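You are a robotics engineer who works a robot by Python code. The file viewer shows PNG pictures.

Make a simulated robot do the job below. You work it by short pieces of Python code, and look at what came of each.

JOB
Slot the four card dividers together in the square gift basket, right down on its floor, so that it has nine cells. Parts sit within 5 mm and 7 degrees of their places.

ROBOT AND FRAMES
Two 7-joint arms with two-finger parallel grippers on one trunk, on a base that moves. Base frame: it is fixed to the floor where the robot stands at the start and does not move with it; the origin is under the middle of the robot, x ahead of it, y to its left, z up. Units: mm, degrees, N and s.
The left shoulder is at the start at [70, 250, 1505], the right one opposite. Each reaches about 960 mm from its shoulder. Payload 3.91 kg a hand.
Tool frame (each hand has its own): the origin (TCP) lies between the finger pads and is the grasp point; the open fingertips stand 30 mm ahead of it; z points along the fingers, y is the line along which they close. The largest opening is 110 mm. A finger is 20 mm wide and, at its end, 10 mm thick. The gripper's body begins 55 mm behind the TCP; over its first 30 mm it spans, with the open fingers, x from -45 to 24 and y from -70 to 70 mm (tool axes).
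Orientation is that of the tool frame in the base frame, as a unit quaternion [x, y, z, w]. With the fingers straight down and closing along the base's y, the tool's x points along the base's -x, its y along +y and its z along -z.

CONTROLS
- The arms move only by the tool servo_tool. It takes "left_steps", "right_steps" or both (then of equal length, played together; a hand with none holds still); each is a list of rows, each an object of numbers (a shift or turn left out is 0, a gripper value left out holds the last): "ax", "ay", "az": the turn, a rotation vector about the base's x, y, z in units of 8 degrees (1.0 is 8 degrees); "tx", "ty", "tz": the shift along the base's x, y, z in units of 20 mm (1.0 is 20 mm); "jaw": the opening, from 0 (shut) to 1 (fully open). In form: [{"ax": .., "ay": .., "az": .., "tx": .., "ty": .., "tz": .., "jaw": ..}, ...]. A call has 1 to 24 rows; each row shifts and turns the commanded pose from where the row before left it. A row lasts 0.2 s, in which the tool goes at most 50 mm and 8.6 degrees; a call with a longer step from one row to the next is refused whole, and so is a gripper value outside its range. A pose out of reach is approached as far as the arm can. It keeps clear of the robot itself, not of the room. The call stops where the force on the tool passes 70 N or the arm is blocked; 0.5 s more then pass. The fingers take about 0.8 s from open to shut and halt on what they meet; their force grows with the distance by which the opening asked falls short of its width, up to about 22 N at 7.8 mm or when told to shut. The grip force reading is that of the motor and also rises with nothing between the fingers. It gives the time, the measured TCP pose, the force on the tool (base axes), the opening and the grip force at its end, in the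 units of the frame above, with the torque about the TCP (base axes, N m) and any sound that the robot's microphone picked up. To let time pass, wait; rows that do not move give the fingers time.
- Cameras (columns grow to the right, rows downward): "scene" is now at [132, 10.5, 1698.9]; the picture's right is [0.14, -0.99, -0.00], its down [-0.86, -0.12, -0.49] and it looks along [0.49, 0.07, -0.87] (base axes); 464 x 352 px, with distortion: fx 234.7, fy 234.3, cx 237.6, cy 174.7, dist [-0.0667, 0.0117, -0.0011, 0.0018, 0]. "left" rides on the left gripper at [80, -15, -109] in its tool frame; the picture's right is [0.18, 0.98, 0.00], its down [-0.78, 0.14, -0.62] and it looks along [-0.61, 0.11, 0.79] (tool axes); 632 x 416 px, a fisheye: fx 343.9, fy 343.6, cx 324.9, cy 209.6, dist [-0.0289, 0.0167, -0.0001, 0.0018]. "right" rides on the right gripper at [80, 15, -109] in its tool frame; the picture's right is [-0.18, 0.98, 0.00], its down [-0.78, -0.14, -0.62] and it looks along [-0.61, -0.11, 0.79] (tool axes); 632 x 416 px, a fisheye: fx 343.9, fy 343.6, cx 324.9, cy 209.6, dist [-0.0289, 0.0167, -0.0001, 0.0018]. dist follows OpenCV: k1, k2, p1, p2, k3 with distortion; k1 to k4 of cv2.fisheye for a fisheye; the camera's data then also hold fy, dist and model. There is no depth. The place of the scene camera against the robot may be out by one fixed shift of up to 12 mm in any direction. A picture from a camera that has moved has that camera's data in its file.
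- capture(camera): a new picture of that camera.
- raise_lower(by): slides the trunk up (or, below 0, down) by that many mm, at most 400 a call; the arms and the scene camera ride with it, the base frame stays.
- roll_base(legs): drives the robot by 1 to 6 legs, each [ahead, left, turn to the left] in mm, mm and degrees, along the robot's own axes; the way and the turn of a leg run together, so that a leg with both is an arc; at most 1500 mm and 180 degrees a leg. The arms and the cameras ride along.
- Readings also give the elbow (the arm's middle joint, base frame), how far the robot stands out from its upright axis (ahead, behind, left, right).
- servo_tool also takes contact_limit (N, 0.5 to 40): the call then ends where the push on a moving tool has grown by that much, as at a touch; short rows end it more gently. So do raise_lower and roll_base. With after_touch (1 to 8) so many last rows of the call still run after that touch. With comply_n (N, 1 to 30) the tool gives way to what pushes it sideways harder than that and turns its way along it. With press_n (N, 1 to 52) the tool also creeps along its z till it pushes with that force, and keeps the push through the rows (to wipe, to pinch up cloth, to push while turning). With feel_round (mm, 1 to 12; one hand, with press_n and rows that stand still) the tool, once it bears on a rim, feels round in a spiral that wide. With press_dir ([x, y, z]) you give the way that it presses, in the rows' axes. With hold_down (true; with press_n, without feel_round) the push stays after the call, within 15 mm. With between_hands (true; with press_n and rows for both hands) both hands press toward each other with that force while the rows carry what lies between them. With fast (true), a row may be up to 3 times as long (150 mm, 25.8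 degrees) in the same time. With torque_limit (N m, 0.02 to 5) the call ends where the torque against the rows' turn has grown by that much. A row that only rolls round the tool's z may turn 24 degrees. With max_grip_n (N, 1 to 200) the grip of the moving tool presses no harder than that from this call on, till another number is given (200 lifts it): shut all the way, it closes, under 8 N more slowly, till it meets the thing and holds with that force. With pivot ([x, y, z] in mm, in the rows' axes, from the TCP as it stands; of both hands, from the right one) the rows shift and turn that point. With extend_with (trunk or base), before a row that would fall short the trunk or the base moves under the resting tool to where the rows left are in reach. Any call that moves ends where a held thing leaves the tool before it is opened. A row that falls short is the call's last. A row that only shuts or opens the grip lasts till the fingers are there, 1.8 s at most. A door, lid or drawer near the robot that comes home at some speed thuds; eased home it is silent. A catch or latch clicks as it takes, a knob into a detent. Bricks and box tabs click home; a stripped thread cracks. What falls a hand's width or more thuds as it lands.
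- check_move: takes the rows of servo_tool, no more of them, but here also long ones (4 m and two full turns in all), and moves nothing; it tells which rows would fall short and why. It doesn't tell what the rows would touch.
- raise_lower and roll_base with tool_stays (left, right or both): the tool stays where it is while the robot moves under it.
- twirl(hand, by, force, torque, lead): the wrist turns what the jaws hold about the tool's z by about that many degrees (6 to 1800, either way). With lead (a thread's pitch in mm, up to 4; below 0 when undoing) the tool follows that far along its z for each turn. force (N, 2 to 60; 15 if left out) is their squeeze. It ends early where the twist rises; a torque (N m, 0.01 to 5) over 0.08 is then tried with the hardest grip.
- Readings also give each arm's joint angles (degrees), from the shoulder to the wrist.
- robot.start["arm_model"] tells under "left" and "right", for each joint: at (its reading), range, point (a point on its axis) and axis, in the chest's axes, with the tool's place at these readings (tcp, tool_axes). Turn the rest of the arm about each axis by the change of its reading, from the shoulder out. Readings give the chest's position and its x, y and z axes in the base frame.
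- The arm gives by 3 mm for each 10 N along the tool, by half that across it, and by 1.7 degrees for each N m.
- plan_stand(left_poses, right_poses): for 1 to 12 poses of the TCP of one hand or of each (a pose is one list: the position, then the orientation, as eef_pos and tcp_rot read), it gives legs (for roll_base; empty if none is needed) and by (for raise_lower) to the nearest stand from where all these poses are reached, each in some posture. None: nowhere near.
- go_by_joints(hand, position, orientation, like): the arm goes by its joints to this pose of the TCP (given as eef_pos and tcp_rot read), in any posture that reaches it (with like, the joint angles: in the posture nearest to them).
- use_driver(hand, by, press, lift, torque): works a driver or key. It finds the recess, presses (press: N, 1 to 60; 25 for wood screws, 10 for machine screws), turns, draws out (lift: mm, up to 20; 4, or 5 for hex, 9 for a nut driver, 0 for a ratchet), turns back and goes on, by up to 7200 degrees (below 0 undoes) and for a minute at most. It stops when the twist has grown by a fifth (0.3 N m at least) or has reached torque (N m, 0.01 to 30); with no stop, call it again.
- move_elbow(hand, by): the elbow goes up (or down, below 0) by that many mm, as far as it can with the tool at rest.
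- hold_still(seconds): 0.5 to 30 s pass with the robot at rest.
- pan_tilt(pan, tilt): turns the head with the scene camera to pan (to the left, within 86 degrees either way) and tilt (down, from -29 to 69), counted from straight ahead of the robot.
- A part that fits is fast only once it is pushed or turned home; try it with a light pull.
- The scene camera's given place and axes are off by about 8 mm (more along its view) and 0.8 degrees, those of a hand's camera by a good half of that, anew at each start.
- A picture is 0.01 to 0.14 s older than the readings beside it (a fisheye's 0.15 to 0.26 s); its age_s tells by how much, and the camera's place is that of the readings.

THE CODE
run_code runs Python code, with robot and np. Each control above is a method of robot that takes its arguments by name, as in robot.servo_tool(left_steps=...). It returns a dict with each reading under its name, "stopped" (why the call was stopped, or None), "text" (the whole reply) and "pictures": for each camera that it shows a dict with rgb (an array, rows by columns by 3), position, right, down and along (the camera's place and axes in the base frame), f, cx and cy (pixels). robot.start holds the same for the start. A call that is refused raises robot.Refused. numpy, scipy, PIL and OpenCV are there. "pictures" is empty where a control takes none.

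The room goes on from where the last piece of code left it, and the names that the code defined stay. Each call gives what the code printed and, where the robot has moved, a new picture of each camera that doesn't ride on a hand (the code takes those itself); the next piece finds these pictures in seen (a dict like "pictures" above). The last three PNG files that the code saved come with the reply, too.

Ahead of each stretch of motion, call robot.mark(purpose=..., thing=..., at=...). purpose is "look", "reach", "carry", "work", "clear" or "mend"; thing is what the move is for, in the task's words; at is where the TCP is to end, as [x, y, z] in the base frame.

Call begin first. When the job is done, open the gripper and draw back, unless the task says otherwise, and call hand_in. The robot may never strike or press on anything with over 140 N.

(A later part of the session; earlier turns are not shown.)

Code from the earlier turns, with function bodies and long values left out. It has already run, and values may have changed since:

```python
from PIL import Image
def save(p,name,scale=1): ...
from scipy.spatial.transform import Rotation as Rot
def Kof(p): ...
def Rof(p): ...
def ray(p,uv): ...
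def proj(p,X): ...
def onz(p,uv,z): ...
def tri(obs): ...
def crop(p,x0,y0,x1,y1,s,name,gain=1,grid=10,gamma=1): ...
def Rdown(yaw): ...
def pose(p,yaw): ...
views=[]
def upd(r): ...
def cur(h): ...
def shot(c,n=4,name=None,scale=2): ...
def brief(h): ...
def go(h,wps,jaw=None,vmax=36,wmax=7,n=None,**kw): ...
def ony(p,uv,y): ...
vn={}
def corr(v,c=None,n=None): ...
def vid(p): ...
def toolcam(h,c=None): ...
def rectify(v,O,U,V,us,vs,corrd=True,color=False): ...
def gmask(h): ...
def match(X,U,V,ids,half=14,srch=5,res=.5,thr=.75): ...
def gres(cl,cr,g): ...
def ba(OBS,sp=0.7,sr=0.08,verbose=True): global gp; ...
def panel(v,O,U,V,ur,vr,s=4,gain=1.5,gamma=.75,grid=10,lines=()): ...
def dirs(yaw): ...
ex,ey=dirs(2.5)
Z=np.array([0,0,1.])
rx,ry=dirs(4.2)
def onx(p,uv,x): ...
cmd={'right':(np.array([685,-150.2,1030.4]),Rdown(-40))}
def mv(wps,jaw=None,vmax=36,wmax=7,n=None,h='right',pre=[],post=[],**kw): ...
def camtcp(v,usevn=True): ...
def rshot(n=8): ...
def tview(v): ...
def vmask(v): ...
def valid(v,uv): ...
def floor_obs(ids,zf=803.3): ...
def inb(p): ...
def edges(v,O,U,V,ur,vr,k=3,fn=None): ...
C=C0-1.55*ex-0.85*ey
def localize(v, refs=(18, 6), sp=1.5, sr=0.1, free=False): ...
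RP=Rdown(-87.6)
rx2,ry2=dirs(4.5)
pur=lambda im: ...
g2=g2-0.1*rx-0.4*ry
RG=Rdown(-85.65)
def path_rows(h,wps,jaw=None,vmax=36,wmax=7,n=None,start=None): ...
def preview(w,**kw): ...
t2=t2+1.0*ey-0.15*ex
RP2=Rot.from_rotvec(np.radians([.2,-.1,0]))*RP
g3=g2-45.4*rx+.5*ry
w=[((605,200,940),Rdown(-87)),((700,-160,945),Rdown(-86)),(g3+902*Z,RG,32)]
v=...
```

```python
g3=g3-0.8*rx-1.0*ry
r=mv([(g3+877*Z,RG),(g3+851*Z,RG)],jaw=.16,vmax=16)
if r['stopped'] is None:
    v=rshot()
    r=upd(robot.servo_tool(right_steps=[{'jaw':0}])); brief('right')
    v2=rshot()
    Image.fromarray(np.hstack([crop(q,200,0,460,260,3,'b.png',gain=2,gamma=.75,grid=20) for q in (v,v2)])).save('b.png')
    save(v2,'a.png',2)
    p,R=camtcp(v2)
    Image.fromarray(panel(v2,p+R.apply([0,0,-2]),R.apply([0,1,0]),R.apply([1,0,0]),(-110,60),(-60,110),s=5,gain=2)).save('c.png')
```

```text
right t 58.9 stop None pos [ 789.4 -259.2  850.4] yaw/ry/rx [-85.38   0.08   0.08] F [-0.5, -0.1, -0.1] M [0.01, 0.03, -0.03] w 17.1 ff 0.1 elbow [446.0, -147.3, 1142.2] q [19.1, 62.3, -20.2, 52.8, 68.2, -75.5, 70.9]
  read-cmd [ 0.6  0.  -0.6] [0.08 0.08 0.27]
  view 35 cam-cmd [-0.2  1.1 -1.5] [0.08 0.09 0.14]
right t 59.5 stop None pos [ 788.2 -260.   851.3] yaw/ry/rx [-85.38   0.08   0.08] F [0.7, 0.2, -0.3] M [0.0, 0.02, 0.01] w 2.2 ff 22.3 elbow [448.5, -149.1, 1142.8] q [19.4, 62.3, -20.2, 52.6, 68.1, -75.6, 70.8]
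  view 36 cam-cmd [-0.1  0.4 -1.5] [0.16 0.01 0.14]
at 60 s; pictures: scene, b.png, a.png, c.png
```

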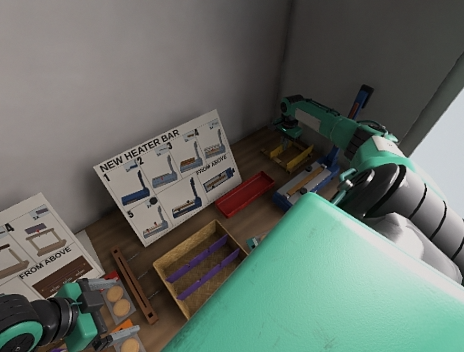

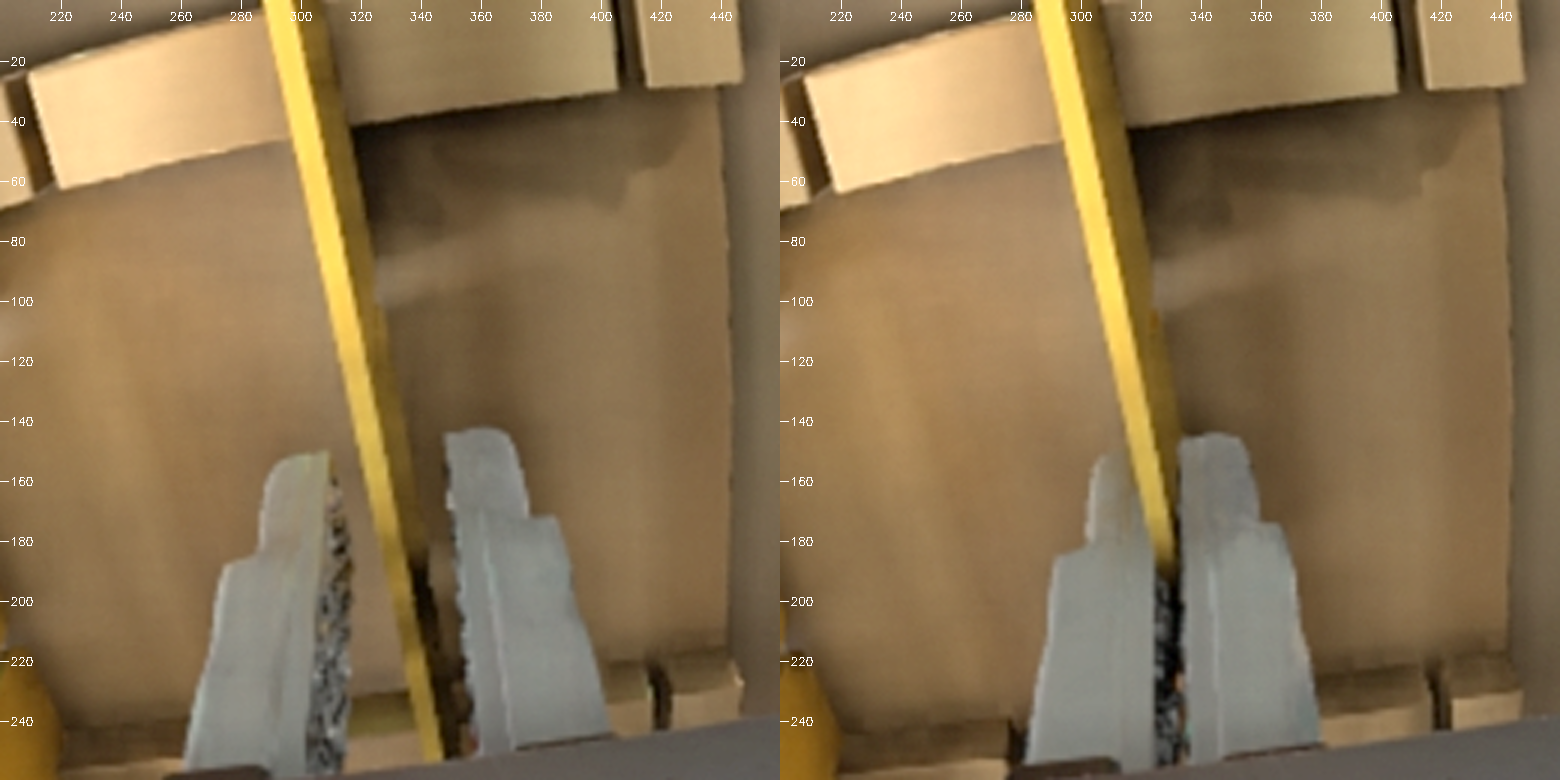

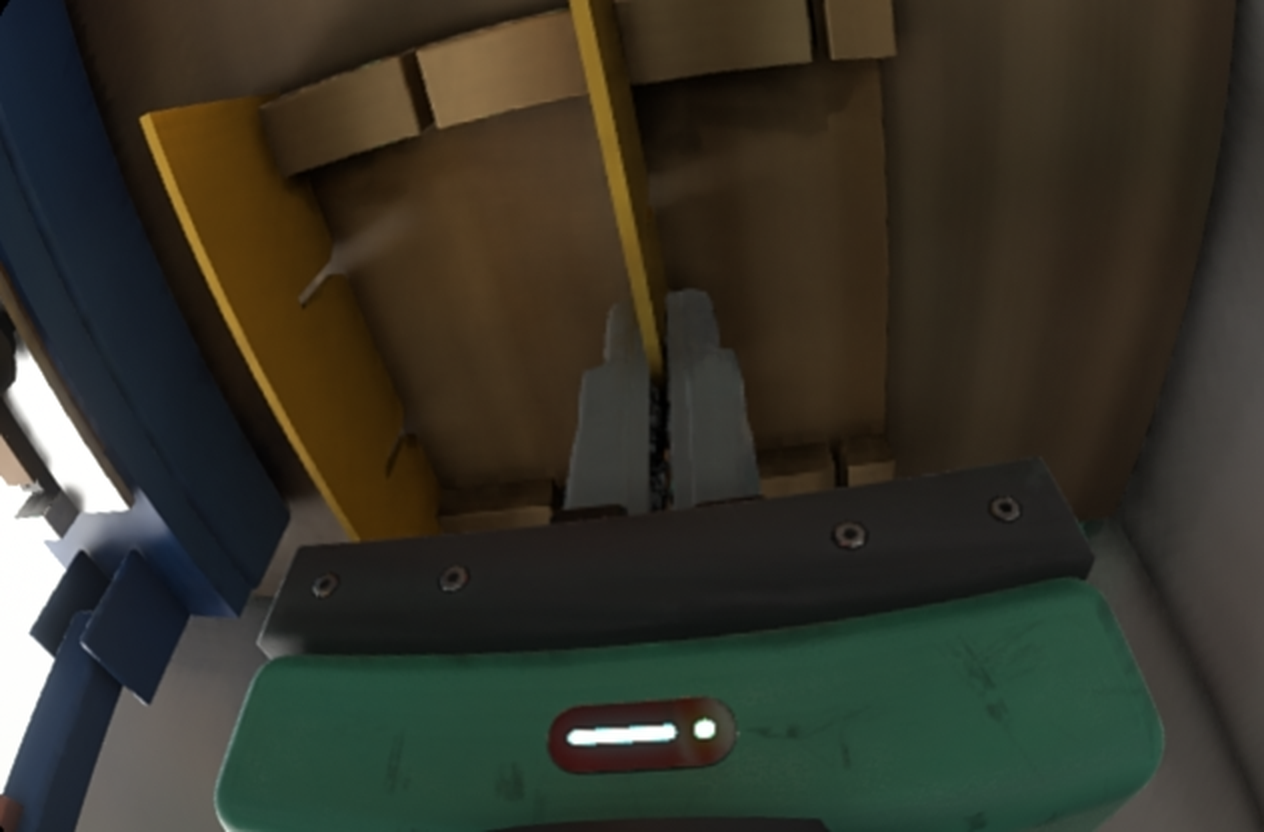

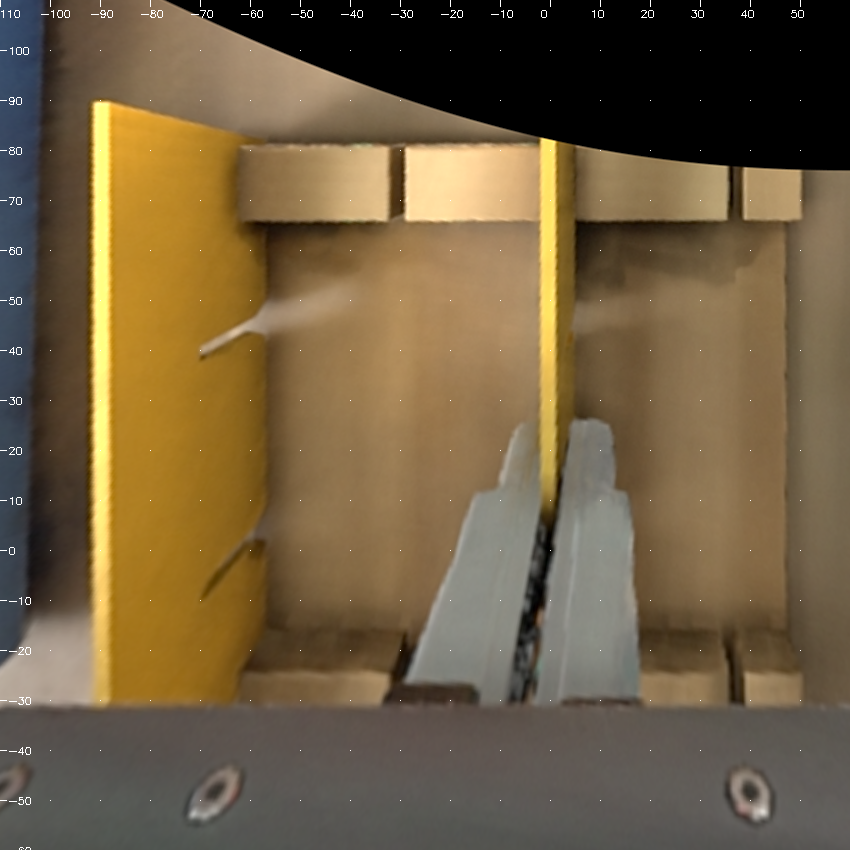

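```python
import time
t3=C+0.85*ex-35.5*ey; RY=Rdown(2.1)
robot.mark(purpose='carry',thing='card divider',at=(t3+851*Z).tolist())
w=[(g3+915*Z,RG,20),((705,-160,950),Rdown(-70)),((595,130,950),Rdown(-15)),(t3+912*Z,RY,30)]
if preview(w,vmax=39):
    r=mv(w,vmax=39); time.sleep(.8)
    v=rshot(n=10); save(v,'a.png',2)
    l=shot('left',n=10); crop(l,200,55,440,270,5,'b.png',gain=1.3,gamma=.75)
    v['boxes']=[(-31,-26,-110,110,802,855),(28,33,-110,110,802,855)]
    localize(v,refs=(18,24,28,6))
```

```text
22 max step 48.0 6.593329694381252
[[789, -259, 859], [789, -259, 876], [789, -259, 895], [789, -259, 912], [782, -252, 925], [757, -225, 938], [726, -190, 947], [703, -156, 950], [686, -124, 950], [670, -90, 950], [655, -53, 950], [641, -16, 950], [629, 21, 950], [617, 57, 950], [606, 91, 950], [597, 123, 950], [588, 153, 949], [581, 181, 943], [574, 208, 934], [568, 234, 924], [564, 252, 916], [562, 260, 912]]
every row is in reach
right t 64.9 stop None pos [561.  259.1 912.9] yaw/ry/rx [ 1.83  0.   -0.  ] F [-0.3, -0.3, -0.5] M [0.05, -0.01, 0.01] w 2.2 ff 21.7 elbow [425.9, -81.2, 1044.2] q [12.2, 46.3, -45.0, 133.5, 41.5, -102.1, 69.0]
  read-cmd [-1.2 -1.3  0.9] [ 0.    0.   -0.27]
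  view 37 cam-cmd [-0.2 -0.1  0. ] [-0.04 -0.1  -0.32]
  loc 37 13 [-1.    0.59  1.6  -0.    0.    0.06] rms 0.14 TCP in basket [ -0.29 -34.92 913.65] yaw/ry/rx [ 1.84 -0.1  -0.05] cmd [  0.85 -35.5  912.  ]
at 65 s; pictures: scene, a.png, b.png
```

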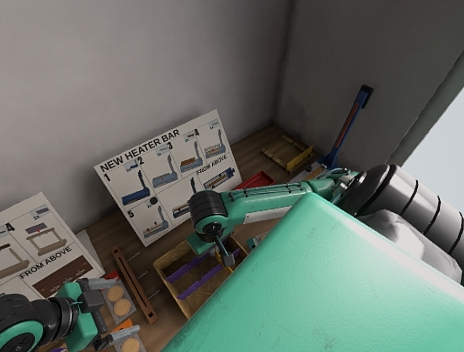

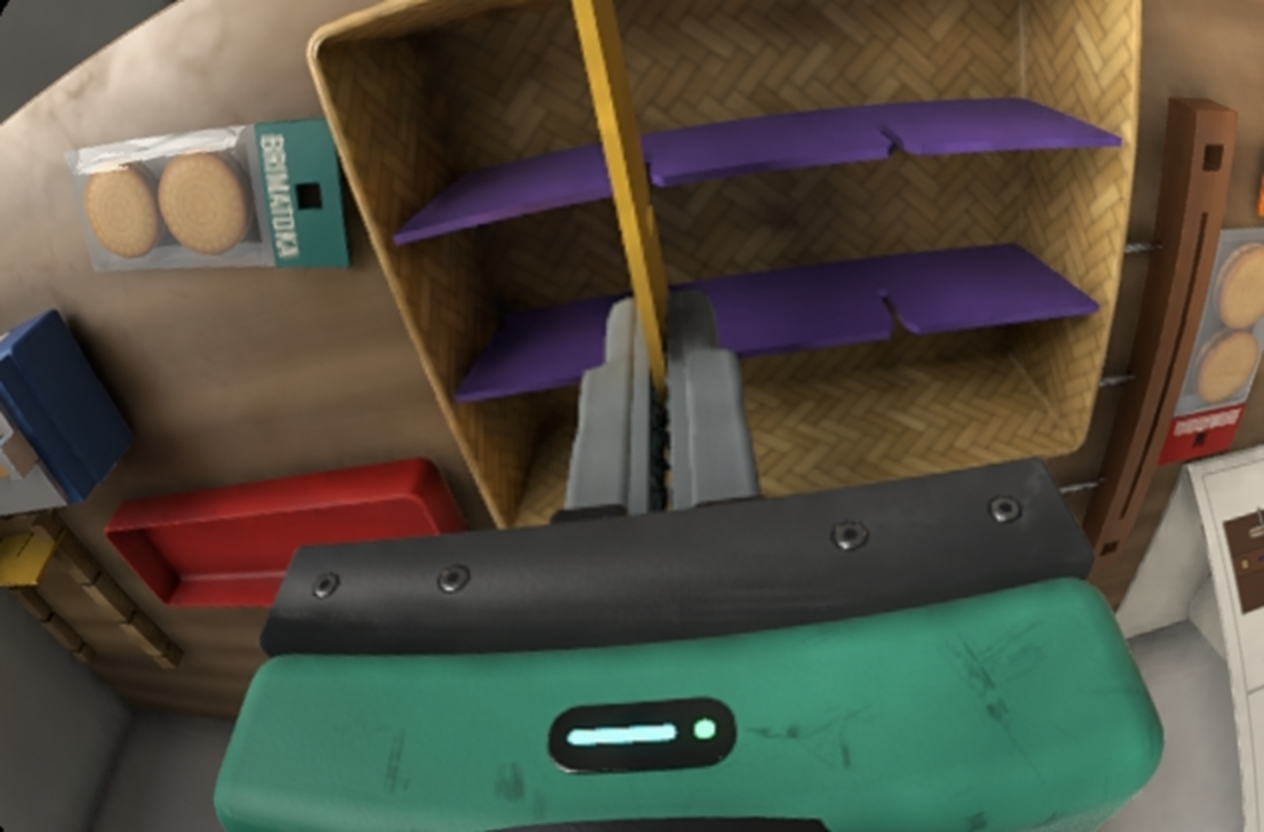

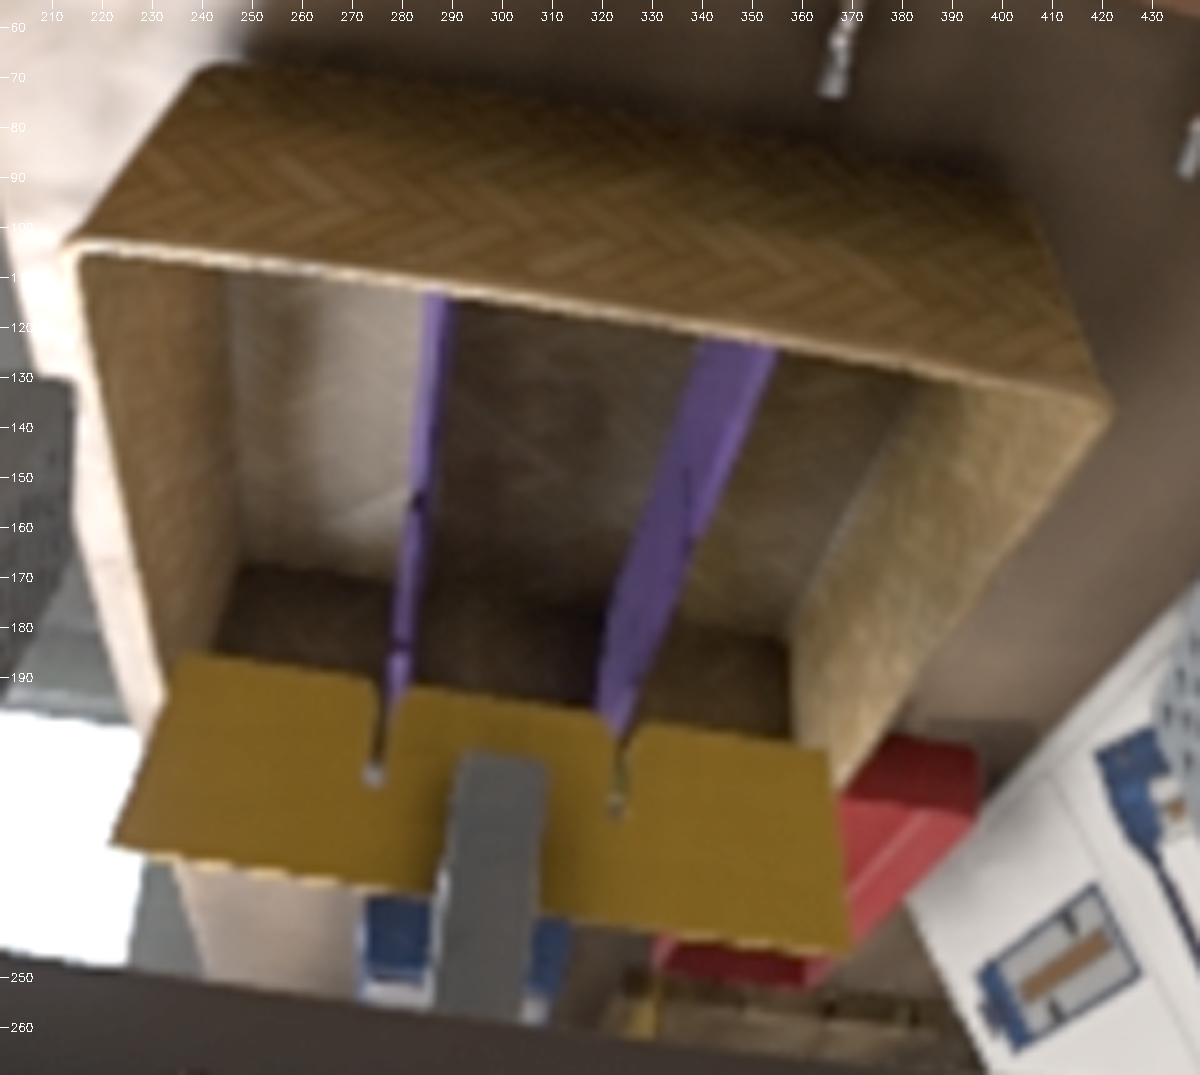

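```python
vn[l['id']]=vn[12].copy()
def check_align(v,l,yy):
    a=panel(l,C+(yy+1.5)*ey,ex,Z,(-105,105),(830,925),s=7,gain=1.8)
    b=panel(v,C+853.7*Z,ey,-ex,(-120,120),(-50,50),s=6.125,gain=2)
    Image.fromarray(np.vstack([a,b[:,:a.shape[1]]])).save('a.png')
    yel=lambda im: im[...,0]-im[...,2]
    z0=camtcp(v)[0][2]-48
    for zz in [(z0+8,z0+14),(z0+14,z0+22),(z0+30,z0+42)]:
        print('Y',[edges(l,C+(yy+1.5)*ey,ex,Z,ur,zz,k,lambda im: im[...,0]) for ur,k in [((-95,-75),1),((-35,-23),2),((24,36),2),((75,95),1)]])
        print('Yc',[edges(l,C+(yy+1.5)*ey,ex,Z,ur,zz,k,yel) for ur,k in [((-95,-75),1),((-35,-23),2),((24,36),2),((75,95),1)]])
    print('P (left cam)',[edges(l,C+853.7*Z,ex,ey,ur,(yy+8,yy+30),2,pur) for ur in [(-35,-23),(24,36)]])
    print('P (right cam)',[edges(v,C+853.7*Z,ex,ey,ur,(yy+25,yy+45),2,pur) for ur in [(-35,-23),(24,36)]])
check_align(v,l,-35)
```

```text
Y [[(-83.0, -41)], [(-30.8, -14), (-27.4, 13)], [(27.9, -10), (31.1, 8)], [(81.75, 5)]]
Yc [[(-82.4, 5)], [(-30.9, -10), (-27.05, 8)], [(27.7, -7), (31.4, 7)], [(81.35, -1)]]
Y [[(-83.5, -30)], [(-30.25, -11), (-26.7, 8)], [(28.3, -3), (32.25, 6)], [(84.3, 7)]]
Yc [[(-83.25, 6)], [(-30.85, -11), (-26.7, 9)], [(27.25, -6), (31.95, 8)], [(84.3, 2)]]
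Y [[(-86.7, -52)], [(-25.35, -1), (-24.3, -1)], [(26.0, 1), (29.8, 1)], [(87.8, 7)]]
Yc [[(-85.95, 12)], [(-25.6, 0), (-23.7, 0)], [(24.5, 1), (26.1, 1)], [(89.1, 2)]]
P (left cam) [[(-29.9, 8), (-25.0, -7)], [(24.4, 0), (33.0, -7)]]
P (right cam) [[(-29.45, -5), (-26.55, -22)], [(24.55, 0), (32.15, -18)]]
at 65 s; pictures: a.png
```

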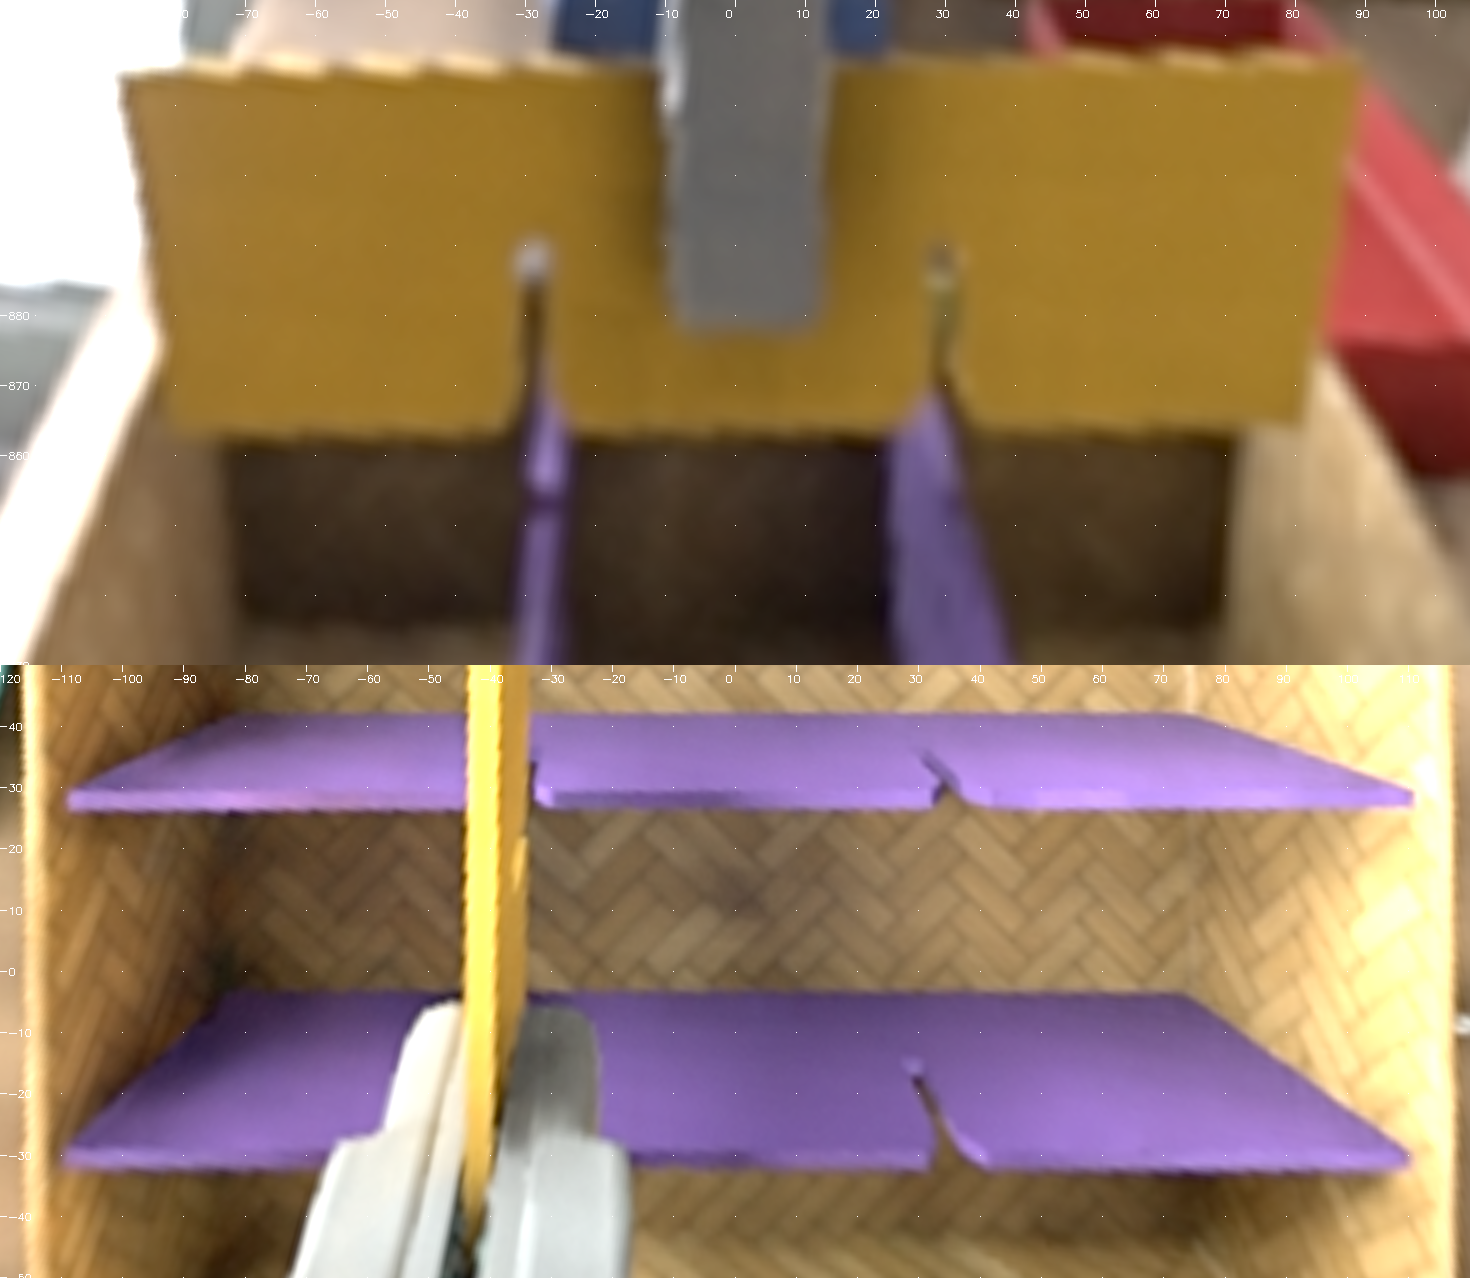

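```python
t3=t3+1.0*ex-0.1*ey
robot.mark(purpose='work',thing='card divider',at=(t3+851*Z).tolist())
r=mv([(t3+903*Z,RY),(t3+892*Z,RY)],n=5,contact_limit=3); time.sleep(.8)
v=rshot(n=10); l=shot('left',n=10); vn[l['id']]=vn[12].copy()
v['boxes']=[(-31,-26,-110,110,802,855),(28,33,-110,110,802,855)]
localize(v,refs=(37,18,24,28,6)); check_align(v,l,-35.3)
crop(v,240,20,420,200,5,'b.png',gain=2,gamma=.75)
```

```text
right t 66.5 stop None pos [562.9 258.1 893.3] yaw/ry/rx [ 1.83  0.   -0.  ] F [-0.5, -0.6, 0.3] M [0.01, -0.02, 0.03] w 2.2 ff 22.2 elbow [421.0, -82.6, 1039.6] q [10.9, 46.3, -45.9, 131.1, 39.4, -99.2, 67.8]
  read-cmd [-0.3 -2.2  1.3] [ 0.    0.   -0.27]
  view 39 cam-cmd [-0.8 -1.2 -1.6] [ 0.01 -0.03 -0.27]
  loc 39 15 [ 0.67  0.09  1.71  0.01 -0.01  0.01] rms 0.09 TCP in basket [  1.71 -36.69 892.17] yaw/ry/rx [ 1.85 -0.04  0.02] cmd [  1.85 -35.6  892.  ]
Y [[(-90.95, -43)], [(-29.05, -6), (-24.55, 5)], [(29.95, -12), (33.2, 12)], [(84.8, 14)]]
Yc [[(-80.45, 5)], [(-29.05, -14), (-24.2, 13)], [(29.55, -8), (33.3, 8)], [(93.9, -4)]]
Y [[(-88.8, -34)], [(-27.6, 6), (-25.6, -4)], [(30.2, -6), (33.45, 10)], [(91.45, -20)]]
Yc [[(-81.3, 5)], [(-29.2, -18), (-24.4, 17)], [(32.75, 8), (33.7, 8)], [(90.1, -3)]]
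Y [[(-84.4, -32)], [(-28.55, 0), (-23.5, -1)], [(24.55, 2), (32.45, 1)], [(91.0, 2)]]
Yc [[(-83.75, 6)], [(-30.75, 0), (-23.55, 0)], [(24.6, 1), (26.8, 1)], [(92.35, 0)]]
P (left cam) [[(-29.75, 11), (-24.85, -8)], [(28.3, 4), (33.15, -8)]]
P (right cam) [[(-29.5, 3), (-26.5, -27)], [(29.15, 3), (32.3, -19)]]
at 66 s; pictures: scene, a.png, b.png
```

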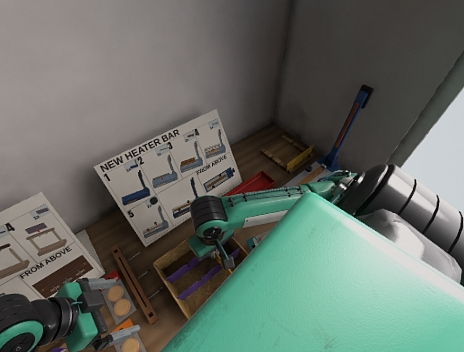

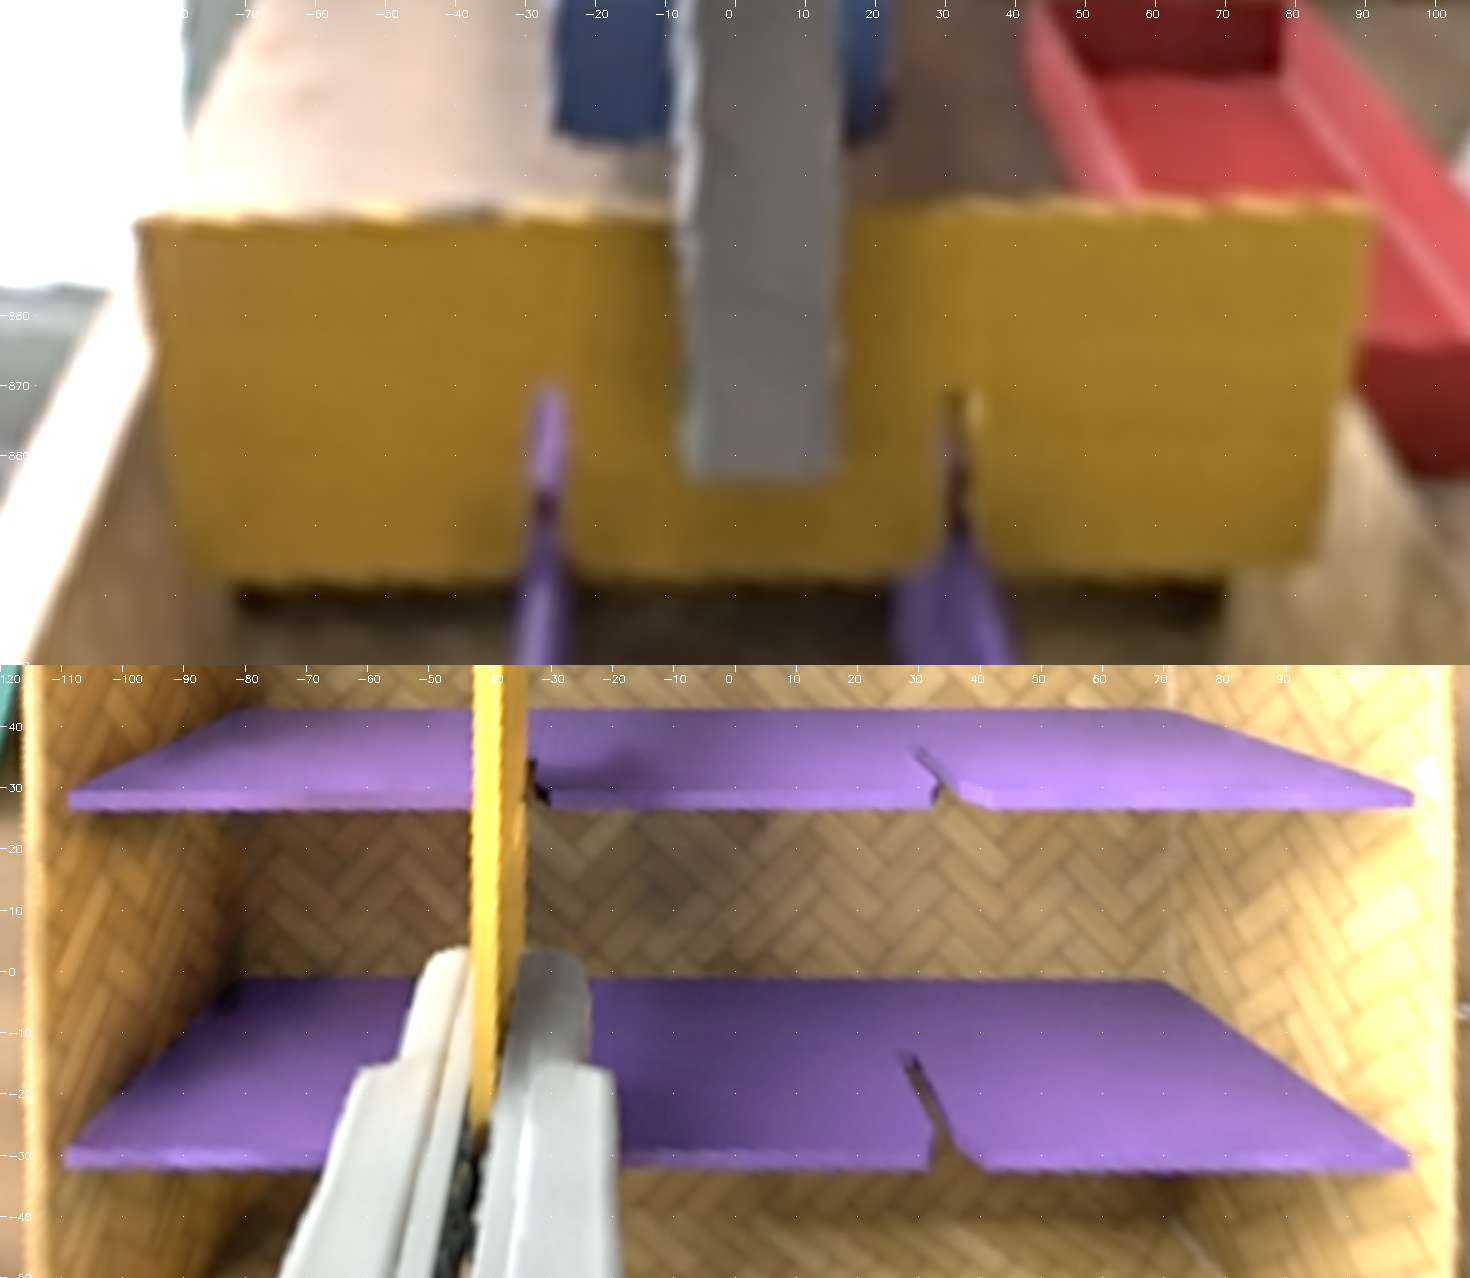

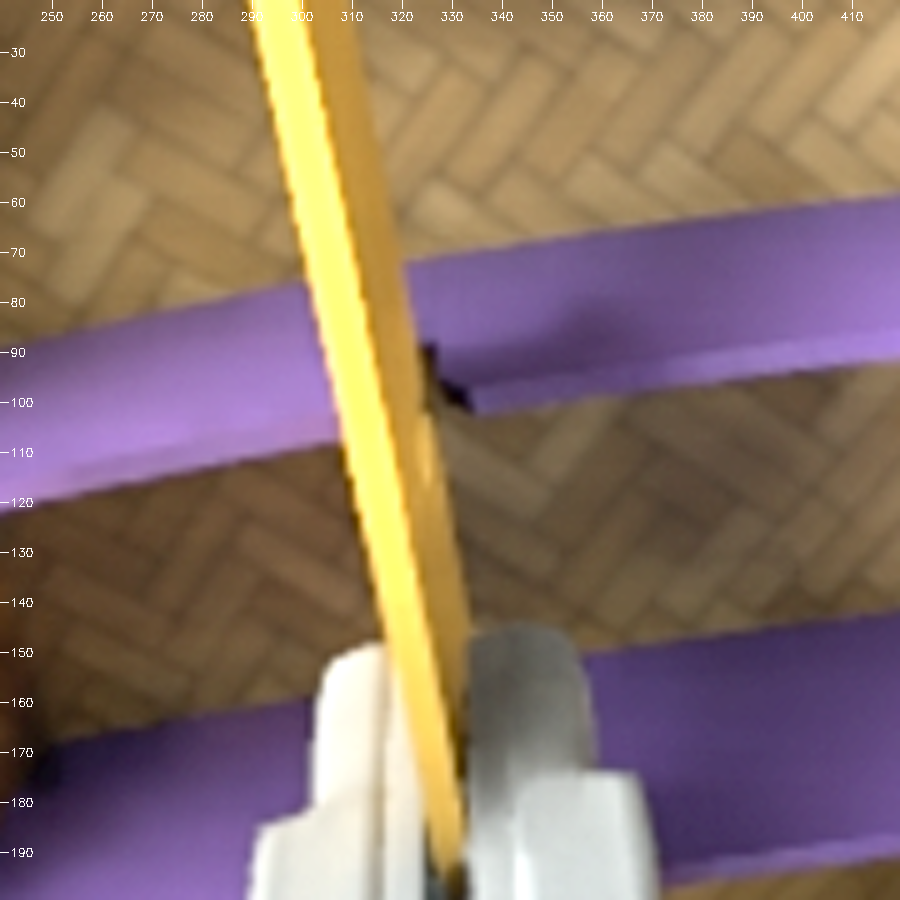

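```python
t3=t3-0.6*ex+1.3*ey
r=mv([(t3+880*Z,RY)],n=3,contact_limit=3); time.sleep(.8)
v=rshot(n=10); l=shot('left',n=10); vn[l['id']]=vn[12].copy()
v['boxes']=[(-31,-26,-110,110,802,855),(28,33,-110,110,802,855)]
localize(v,refs=(37,18,24,28,6)); check_align(v,l,-35.3)
crop(v,240,20,420,200,5,'b.png',gain=2,gamma=.75)
```

```text
right t 67.4 stop None pos [563.8 260.3 880.3] yaw/ry/rx [ 1.83  0.   -0.  ] F [-0.7, 0.3, 0.4] M [0.0, 0.01, 0.01] w 2.2 ff 21.8 elbow [419.5, -81.9, 1034.6] q [10.4, 45.9, -46.6, 129.7, 38.3, -97.9, 67.3]
  read-cmd [ 1.3 -1.3  0.3] [ 0.    0.   -0.27]
  view 41 cam-cmd [ 1.2 -0.9 -0.1] [ 0.07  0.01 -0.27]
  loc 41 16 [-1.08 -0.21  2.15  0.01  0.01 -0.04] rms 0.1 TCP in basket [  1.28 -35.41 882.01] yaw/ry/rx [1.79 0.02 0.08] cmd [  1.25 -34.3  880.  ]
Y [[(-94.45, -29)], [(-26.5, -2), (-23.85, 2)], [(29.8, -4), (33.6, 5)], [(84.4, 8)]]
Yc [[(-81.15, 3)], [(-30.5, -12), (-25.55, 11)], [(29.8, -10), (34.95, 9)], [(84.2, -3)]]
Y [[(-92.2, -33)], [(-29.1, -11), (-25.65, 8)], [(29.75, -9), (32.8, 11)], [(88.55, 7)]]
Yc [[(-82.1, 4)], [(-29.65, -11), (-25.3, 8)], [(29.2, -7), (34.05, 7)], [(85.75, -3)]]
Y [[(-86.25, -39)], [(-27.05, 0), (-23.6, -1)], [(24.6, 1), (30.85, 1)], [(90.15, -10)]]
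Yc [[(-84.85, 7)], [(-34.5, 0), (-24.0, -1)], [(24.7, 1), (29.2, 1)], [(89.1, -4)]]
P (left cam) [[(-29.8, 11), (-25.1, -10)], [(27.65, 7), (33.15, -8)]]
P (right cam) [[(-29.4, 5), (-26.45, -31)], [(29.1, 2), (32.25, -18)]]
at 67 s; pictures: scene, a.png, b.png
```

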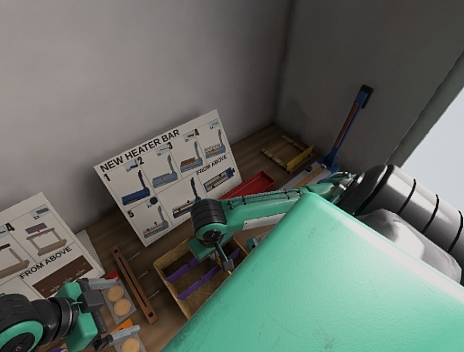

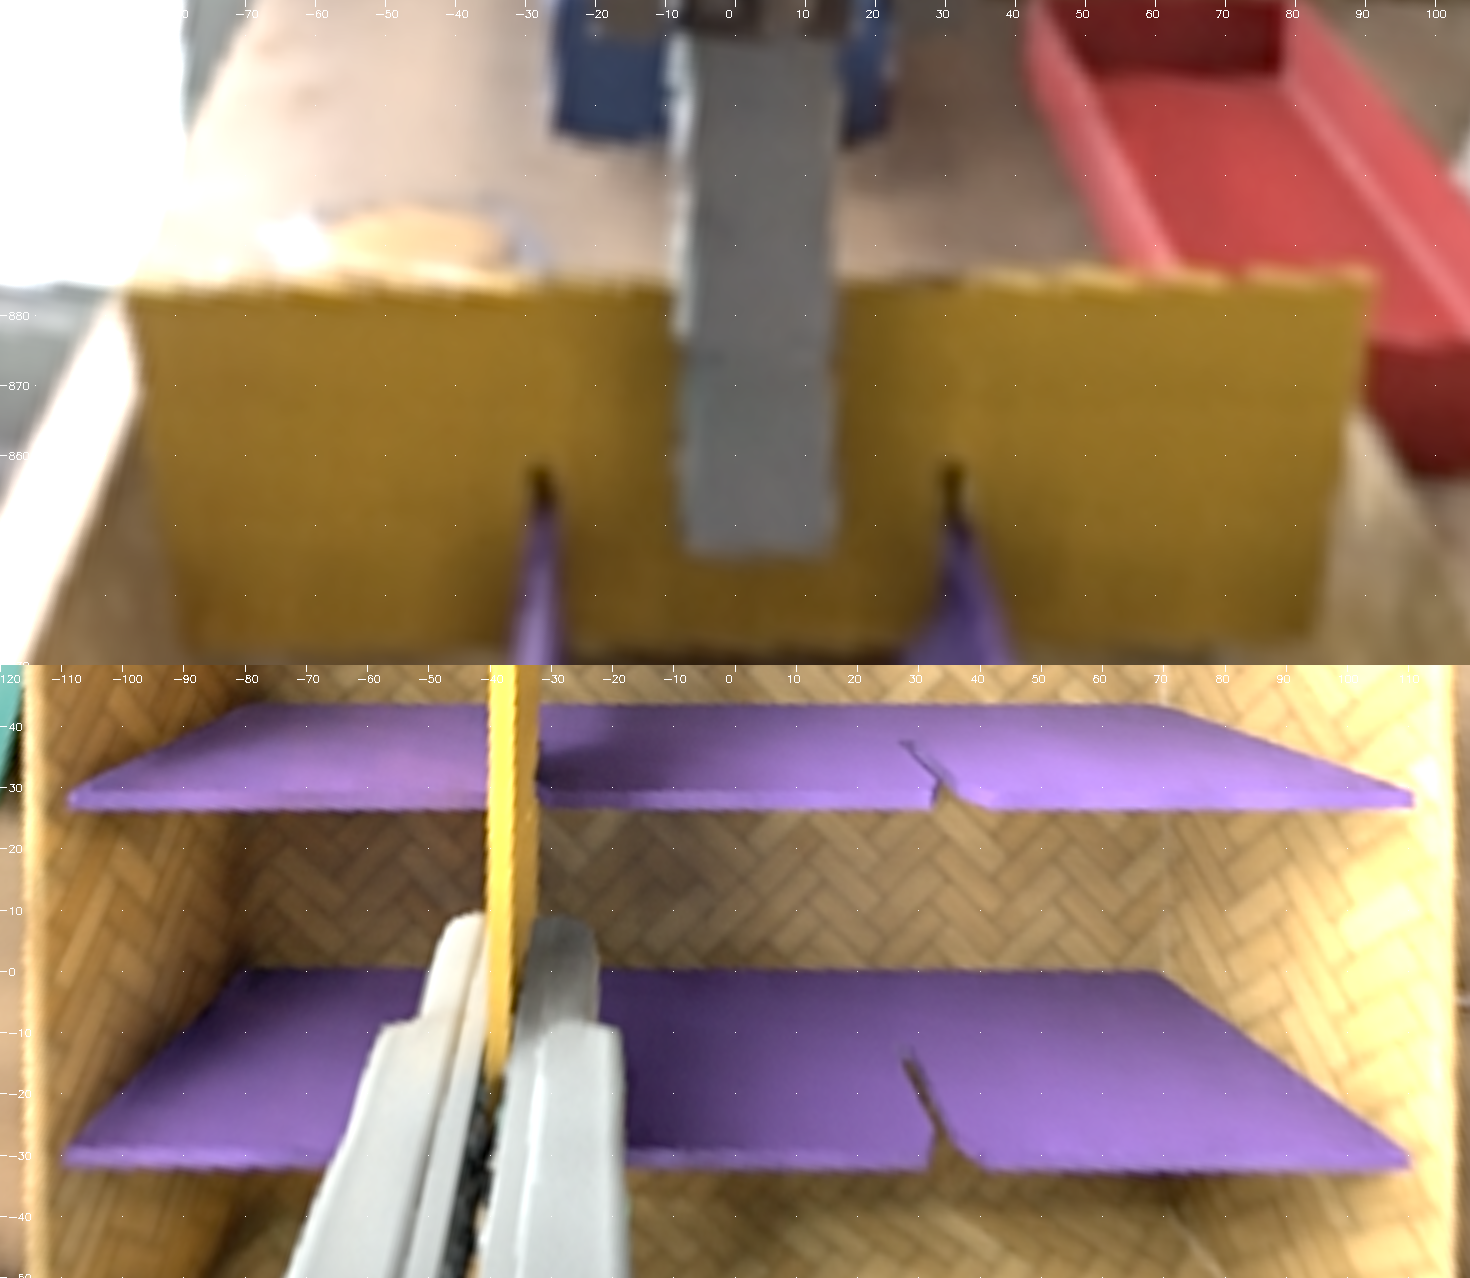

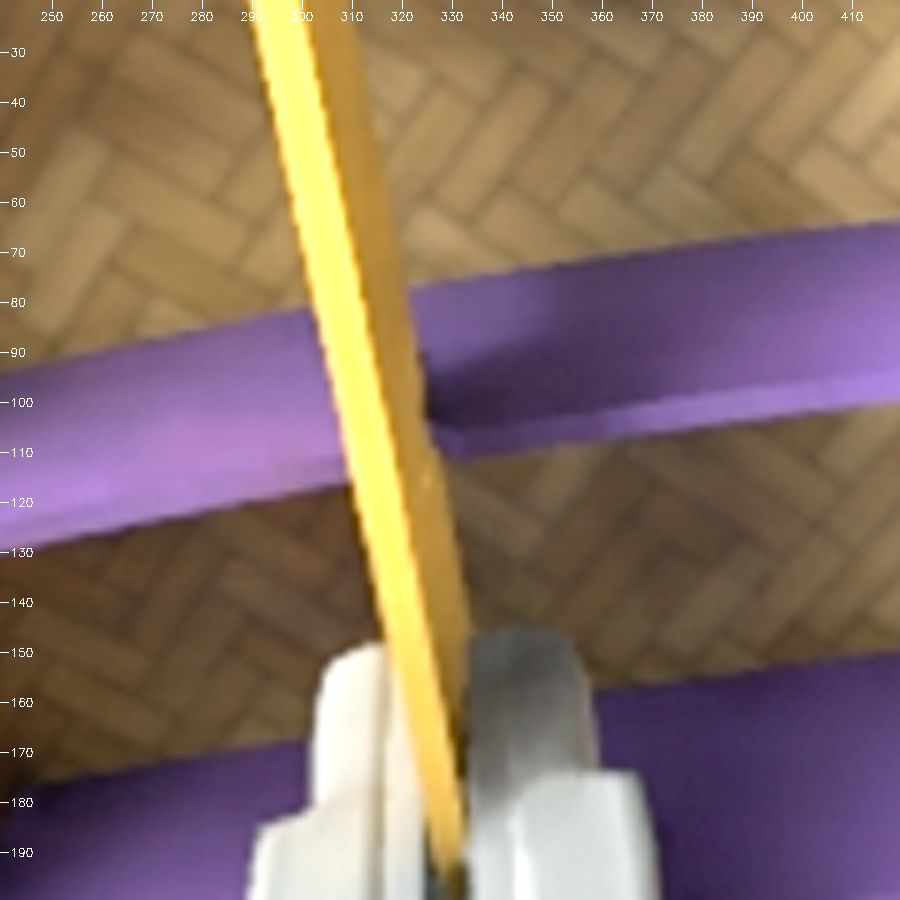

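```python
t3=t3-0.2*ex+0.2*ey
def mvq(wps,**kw):
    rows=path_rows('right',wps,kw.pop('jaw',None),kw.pop('vmax',36),7,kw.pop('n',None),start=cmd['right'])
    zs=cmd['right'][0][2]+np.cumsum([r['tz']*20 for r in rows]); print('rows z',zs.round(1))
    r=upd(robot.servo_tool(right_steps=rows,**kw)); brief('right'); print([l for l in r['text'].split('\n') if 'sound' in l or 'hear' in l])
    if r['stopped'] is None: cmd['right']=(np.array(wps[-1][0],float),wps[-1][1])
    return r
r=mvq([(t3+872*Z,RY,4),(t3+855*Z,RY,4),(t3+846*Z,RY,2)],contact_limit=6); time.sleep(.8)
v=rshot(n=10); l=shot('left',n=10); vn[l['id']]=vn[12].copy()
v['boxes']=[(-31,-26,-110,110,802,855),(28,33,-110,110,802,855)]
localize(v,refs=(41,37,18,24,28,6)); save(v,'a.png',2); crop(l,200,55,440,270,5,'b.png',gain=1.3,gamma=.75)
```

```text
rows z [878.7 875.8 871.9 867.9 863.6 859.6 856.2 853.5 851.2 849.1 847.3 846.4 846. ]
right t 70.3 stop stopped in row 12 (right hand): the force on the tool changed by as much as was asked; the commanded pose now lies on the row's line, as far along as the tool got pos [563.8 260.9 851.9] yaw/ry/rx [ 1.83  0.   -0.  ] F [0.2, -0.1, -0.2] M [0.0, 0.03, 0.01] w 2.2 ff 22.3 elbow [408.0, -74.4, 1029.4] q [8.8, 45.1, -48.0, 126.2, 35.6, -94.3, 66.0]
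[]
  view 43 cam-cmd [ -0.7   0.5 -29.9] [-0.04  0.1  -0.23]
  loc 43 13 [ 0.57 -0.59  0.92  0.02 -0.01 -0.04] rms 0.1 TCP in basket [  1.15 -34.43 851.01] yaw/ry/rx [ 1.83  0.09 -0.02] cmd [  1.25 -34.3  880.  ]
at 70 s; pictures: scene, a.png, b.png
```

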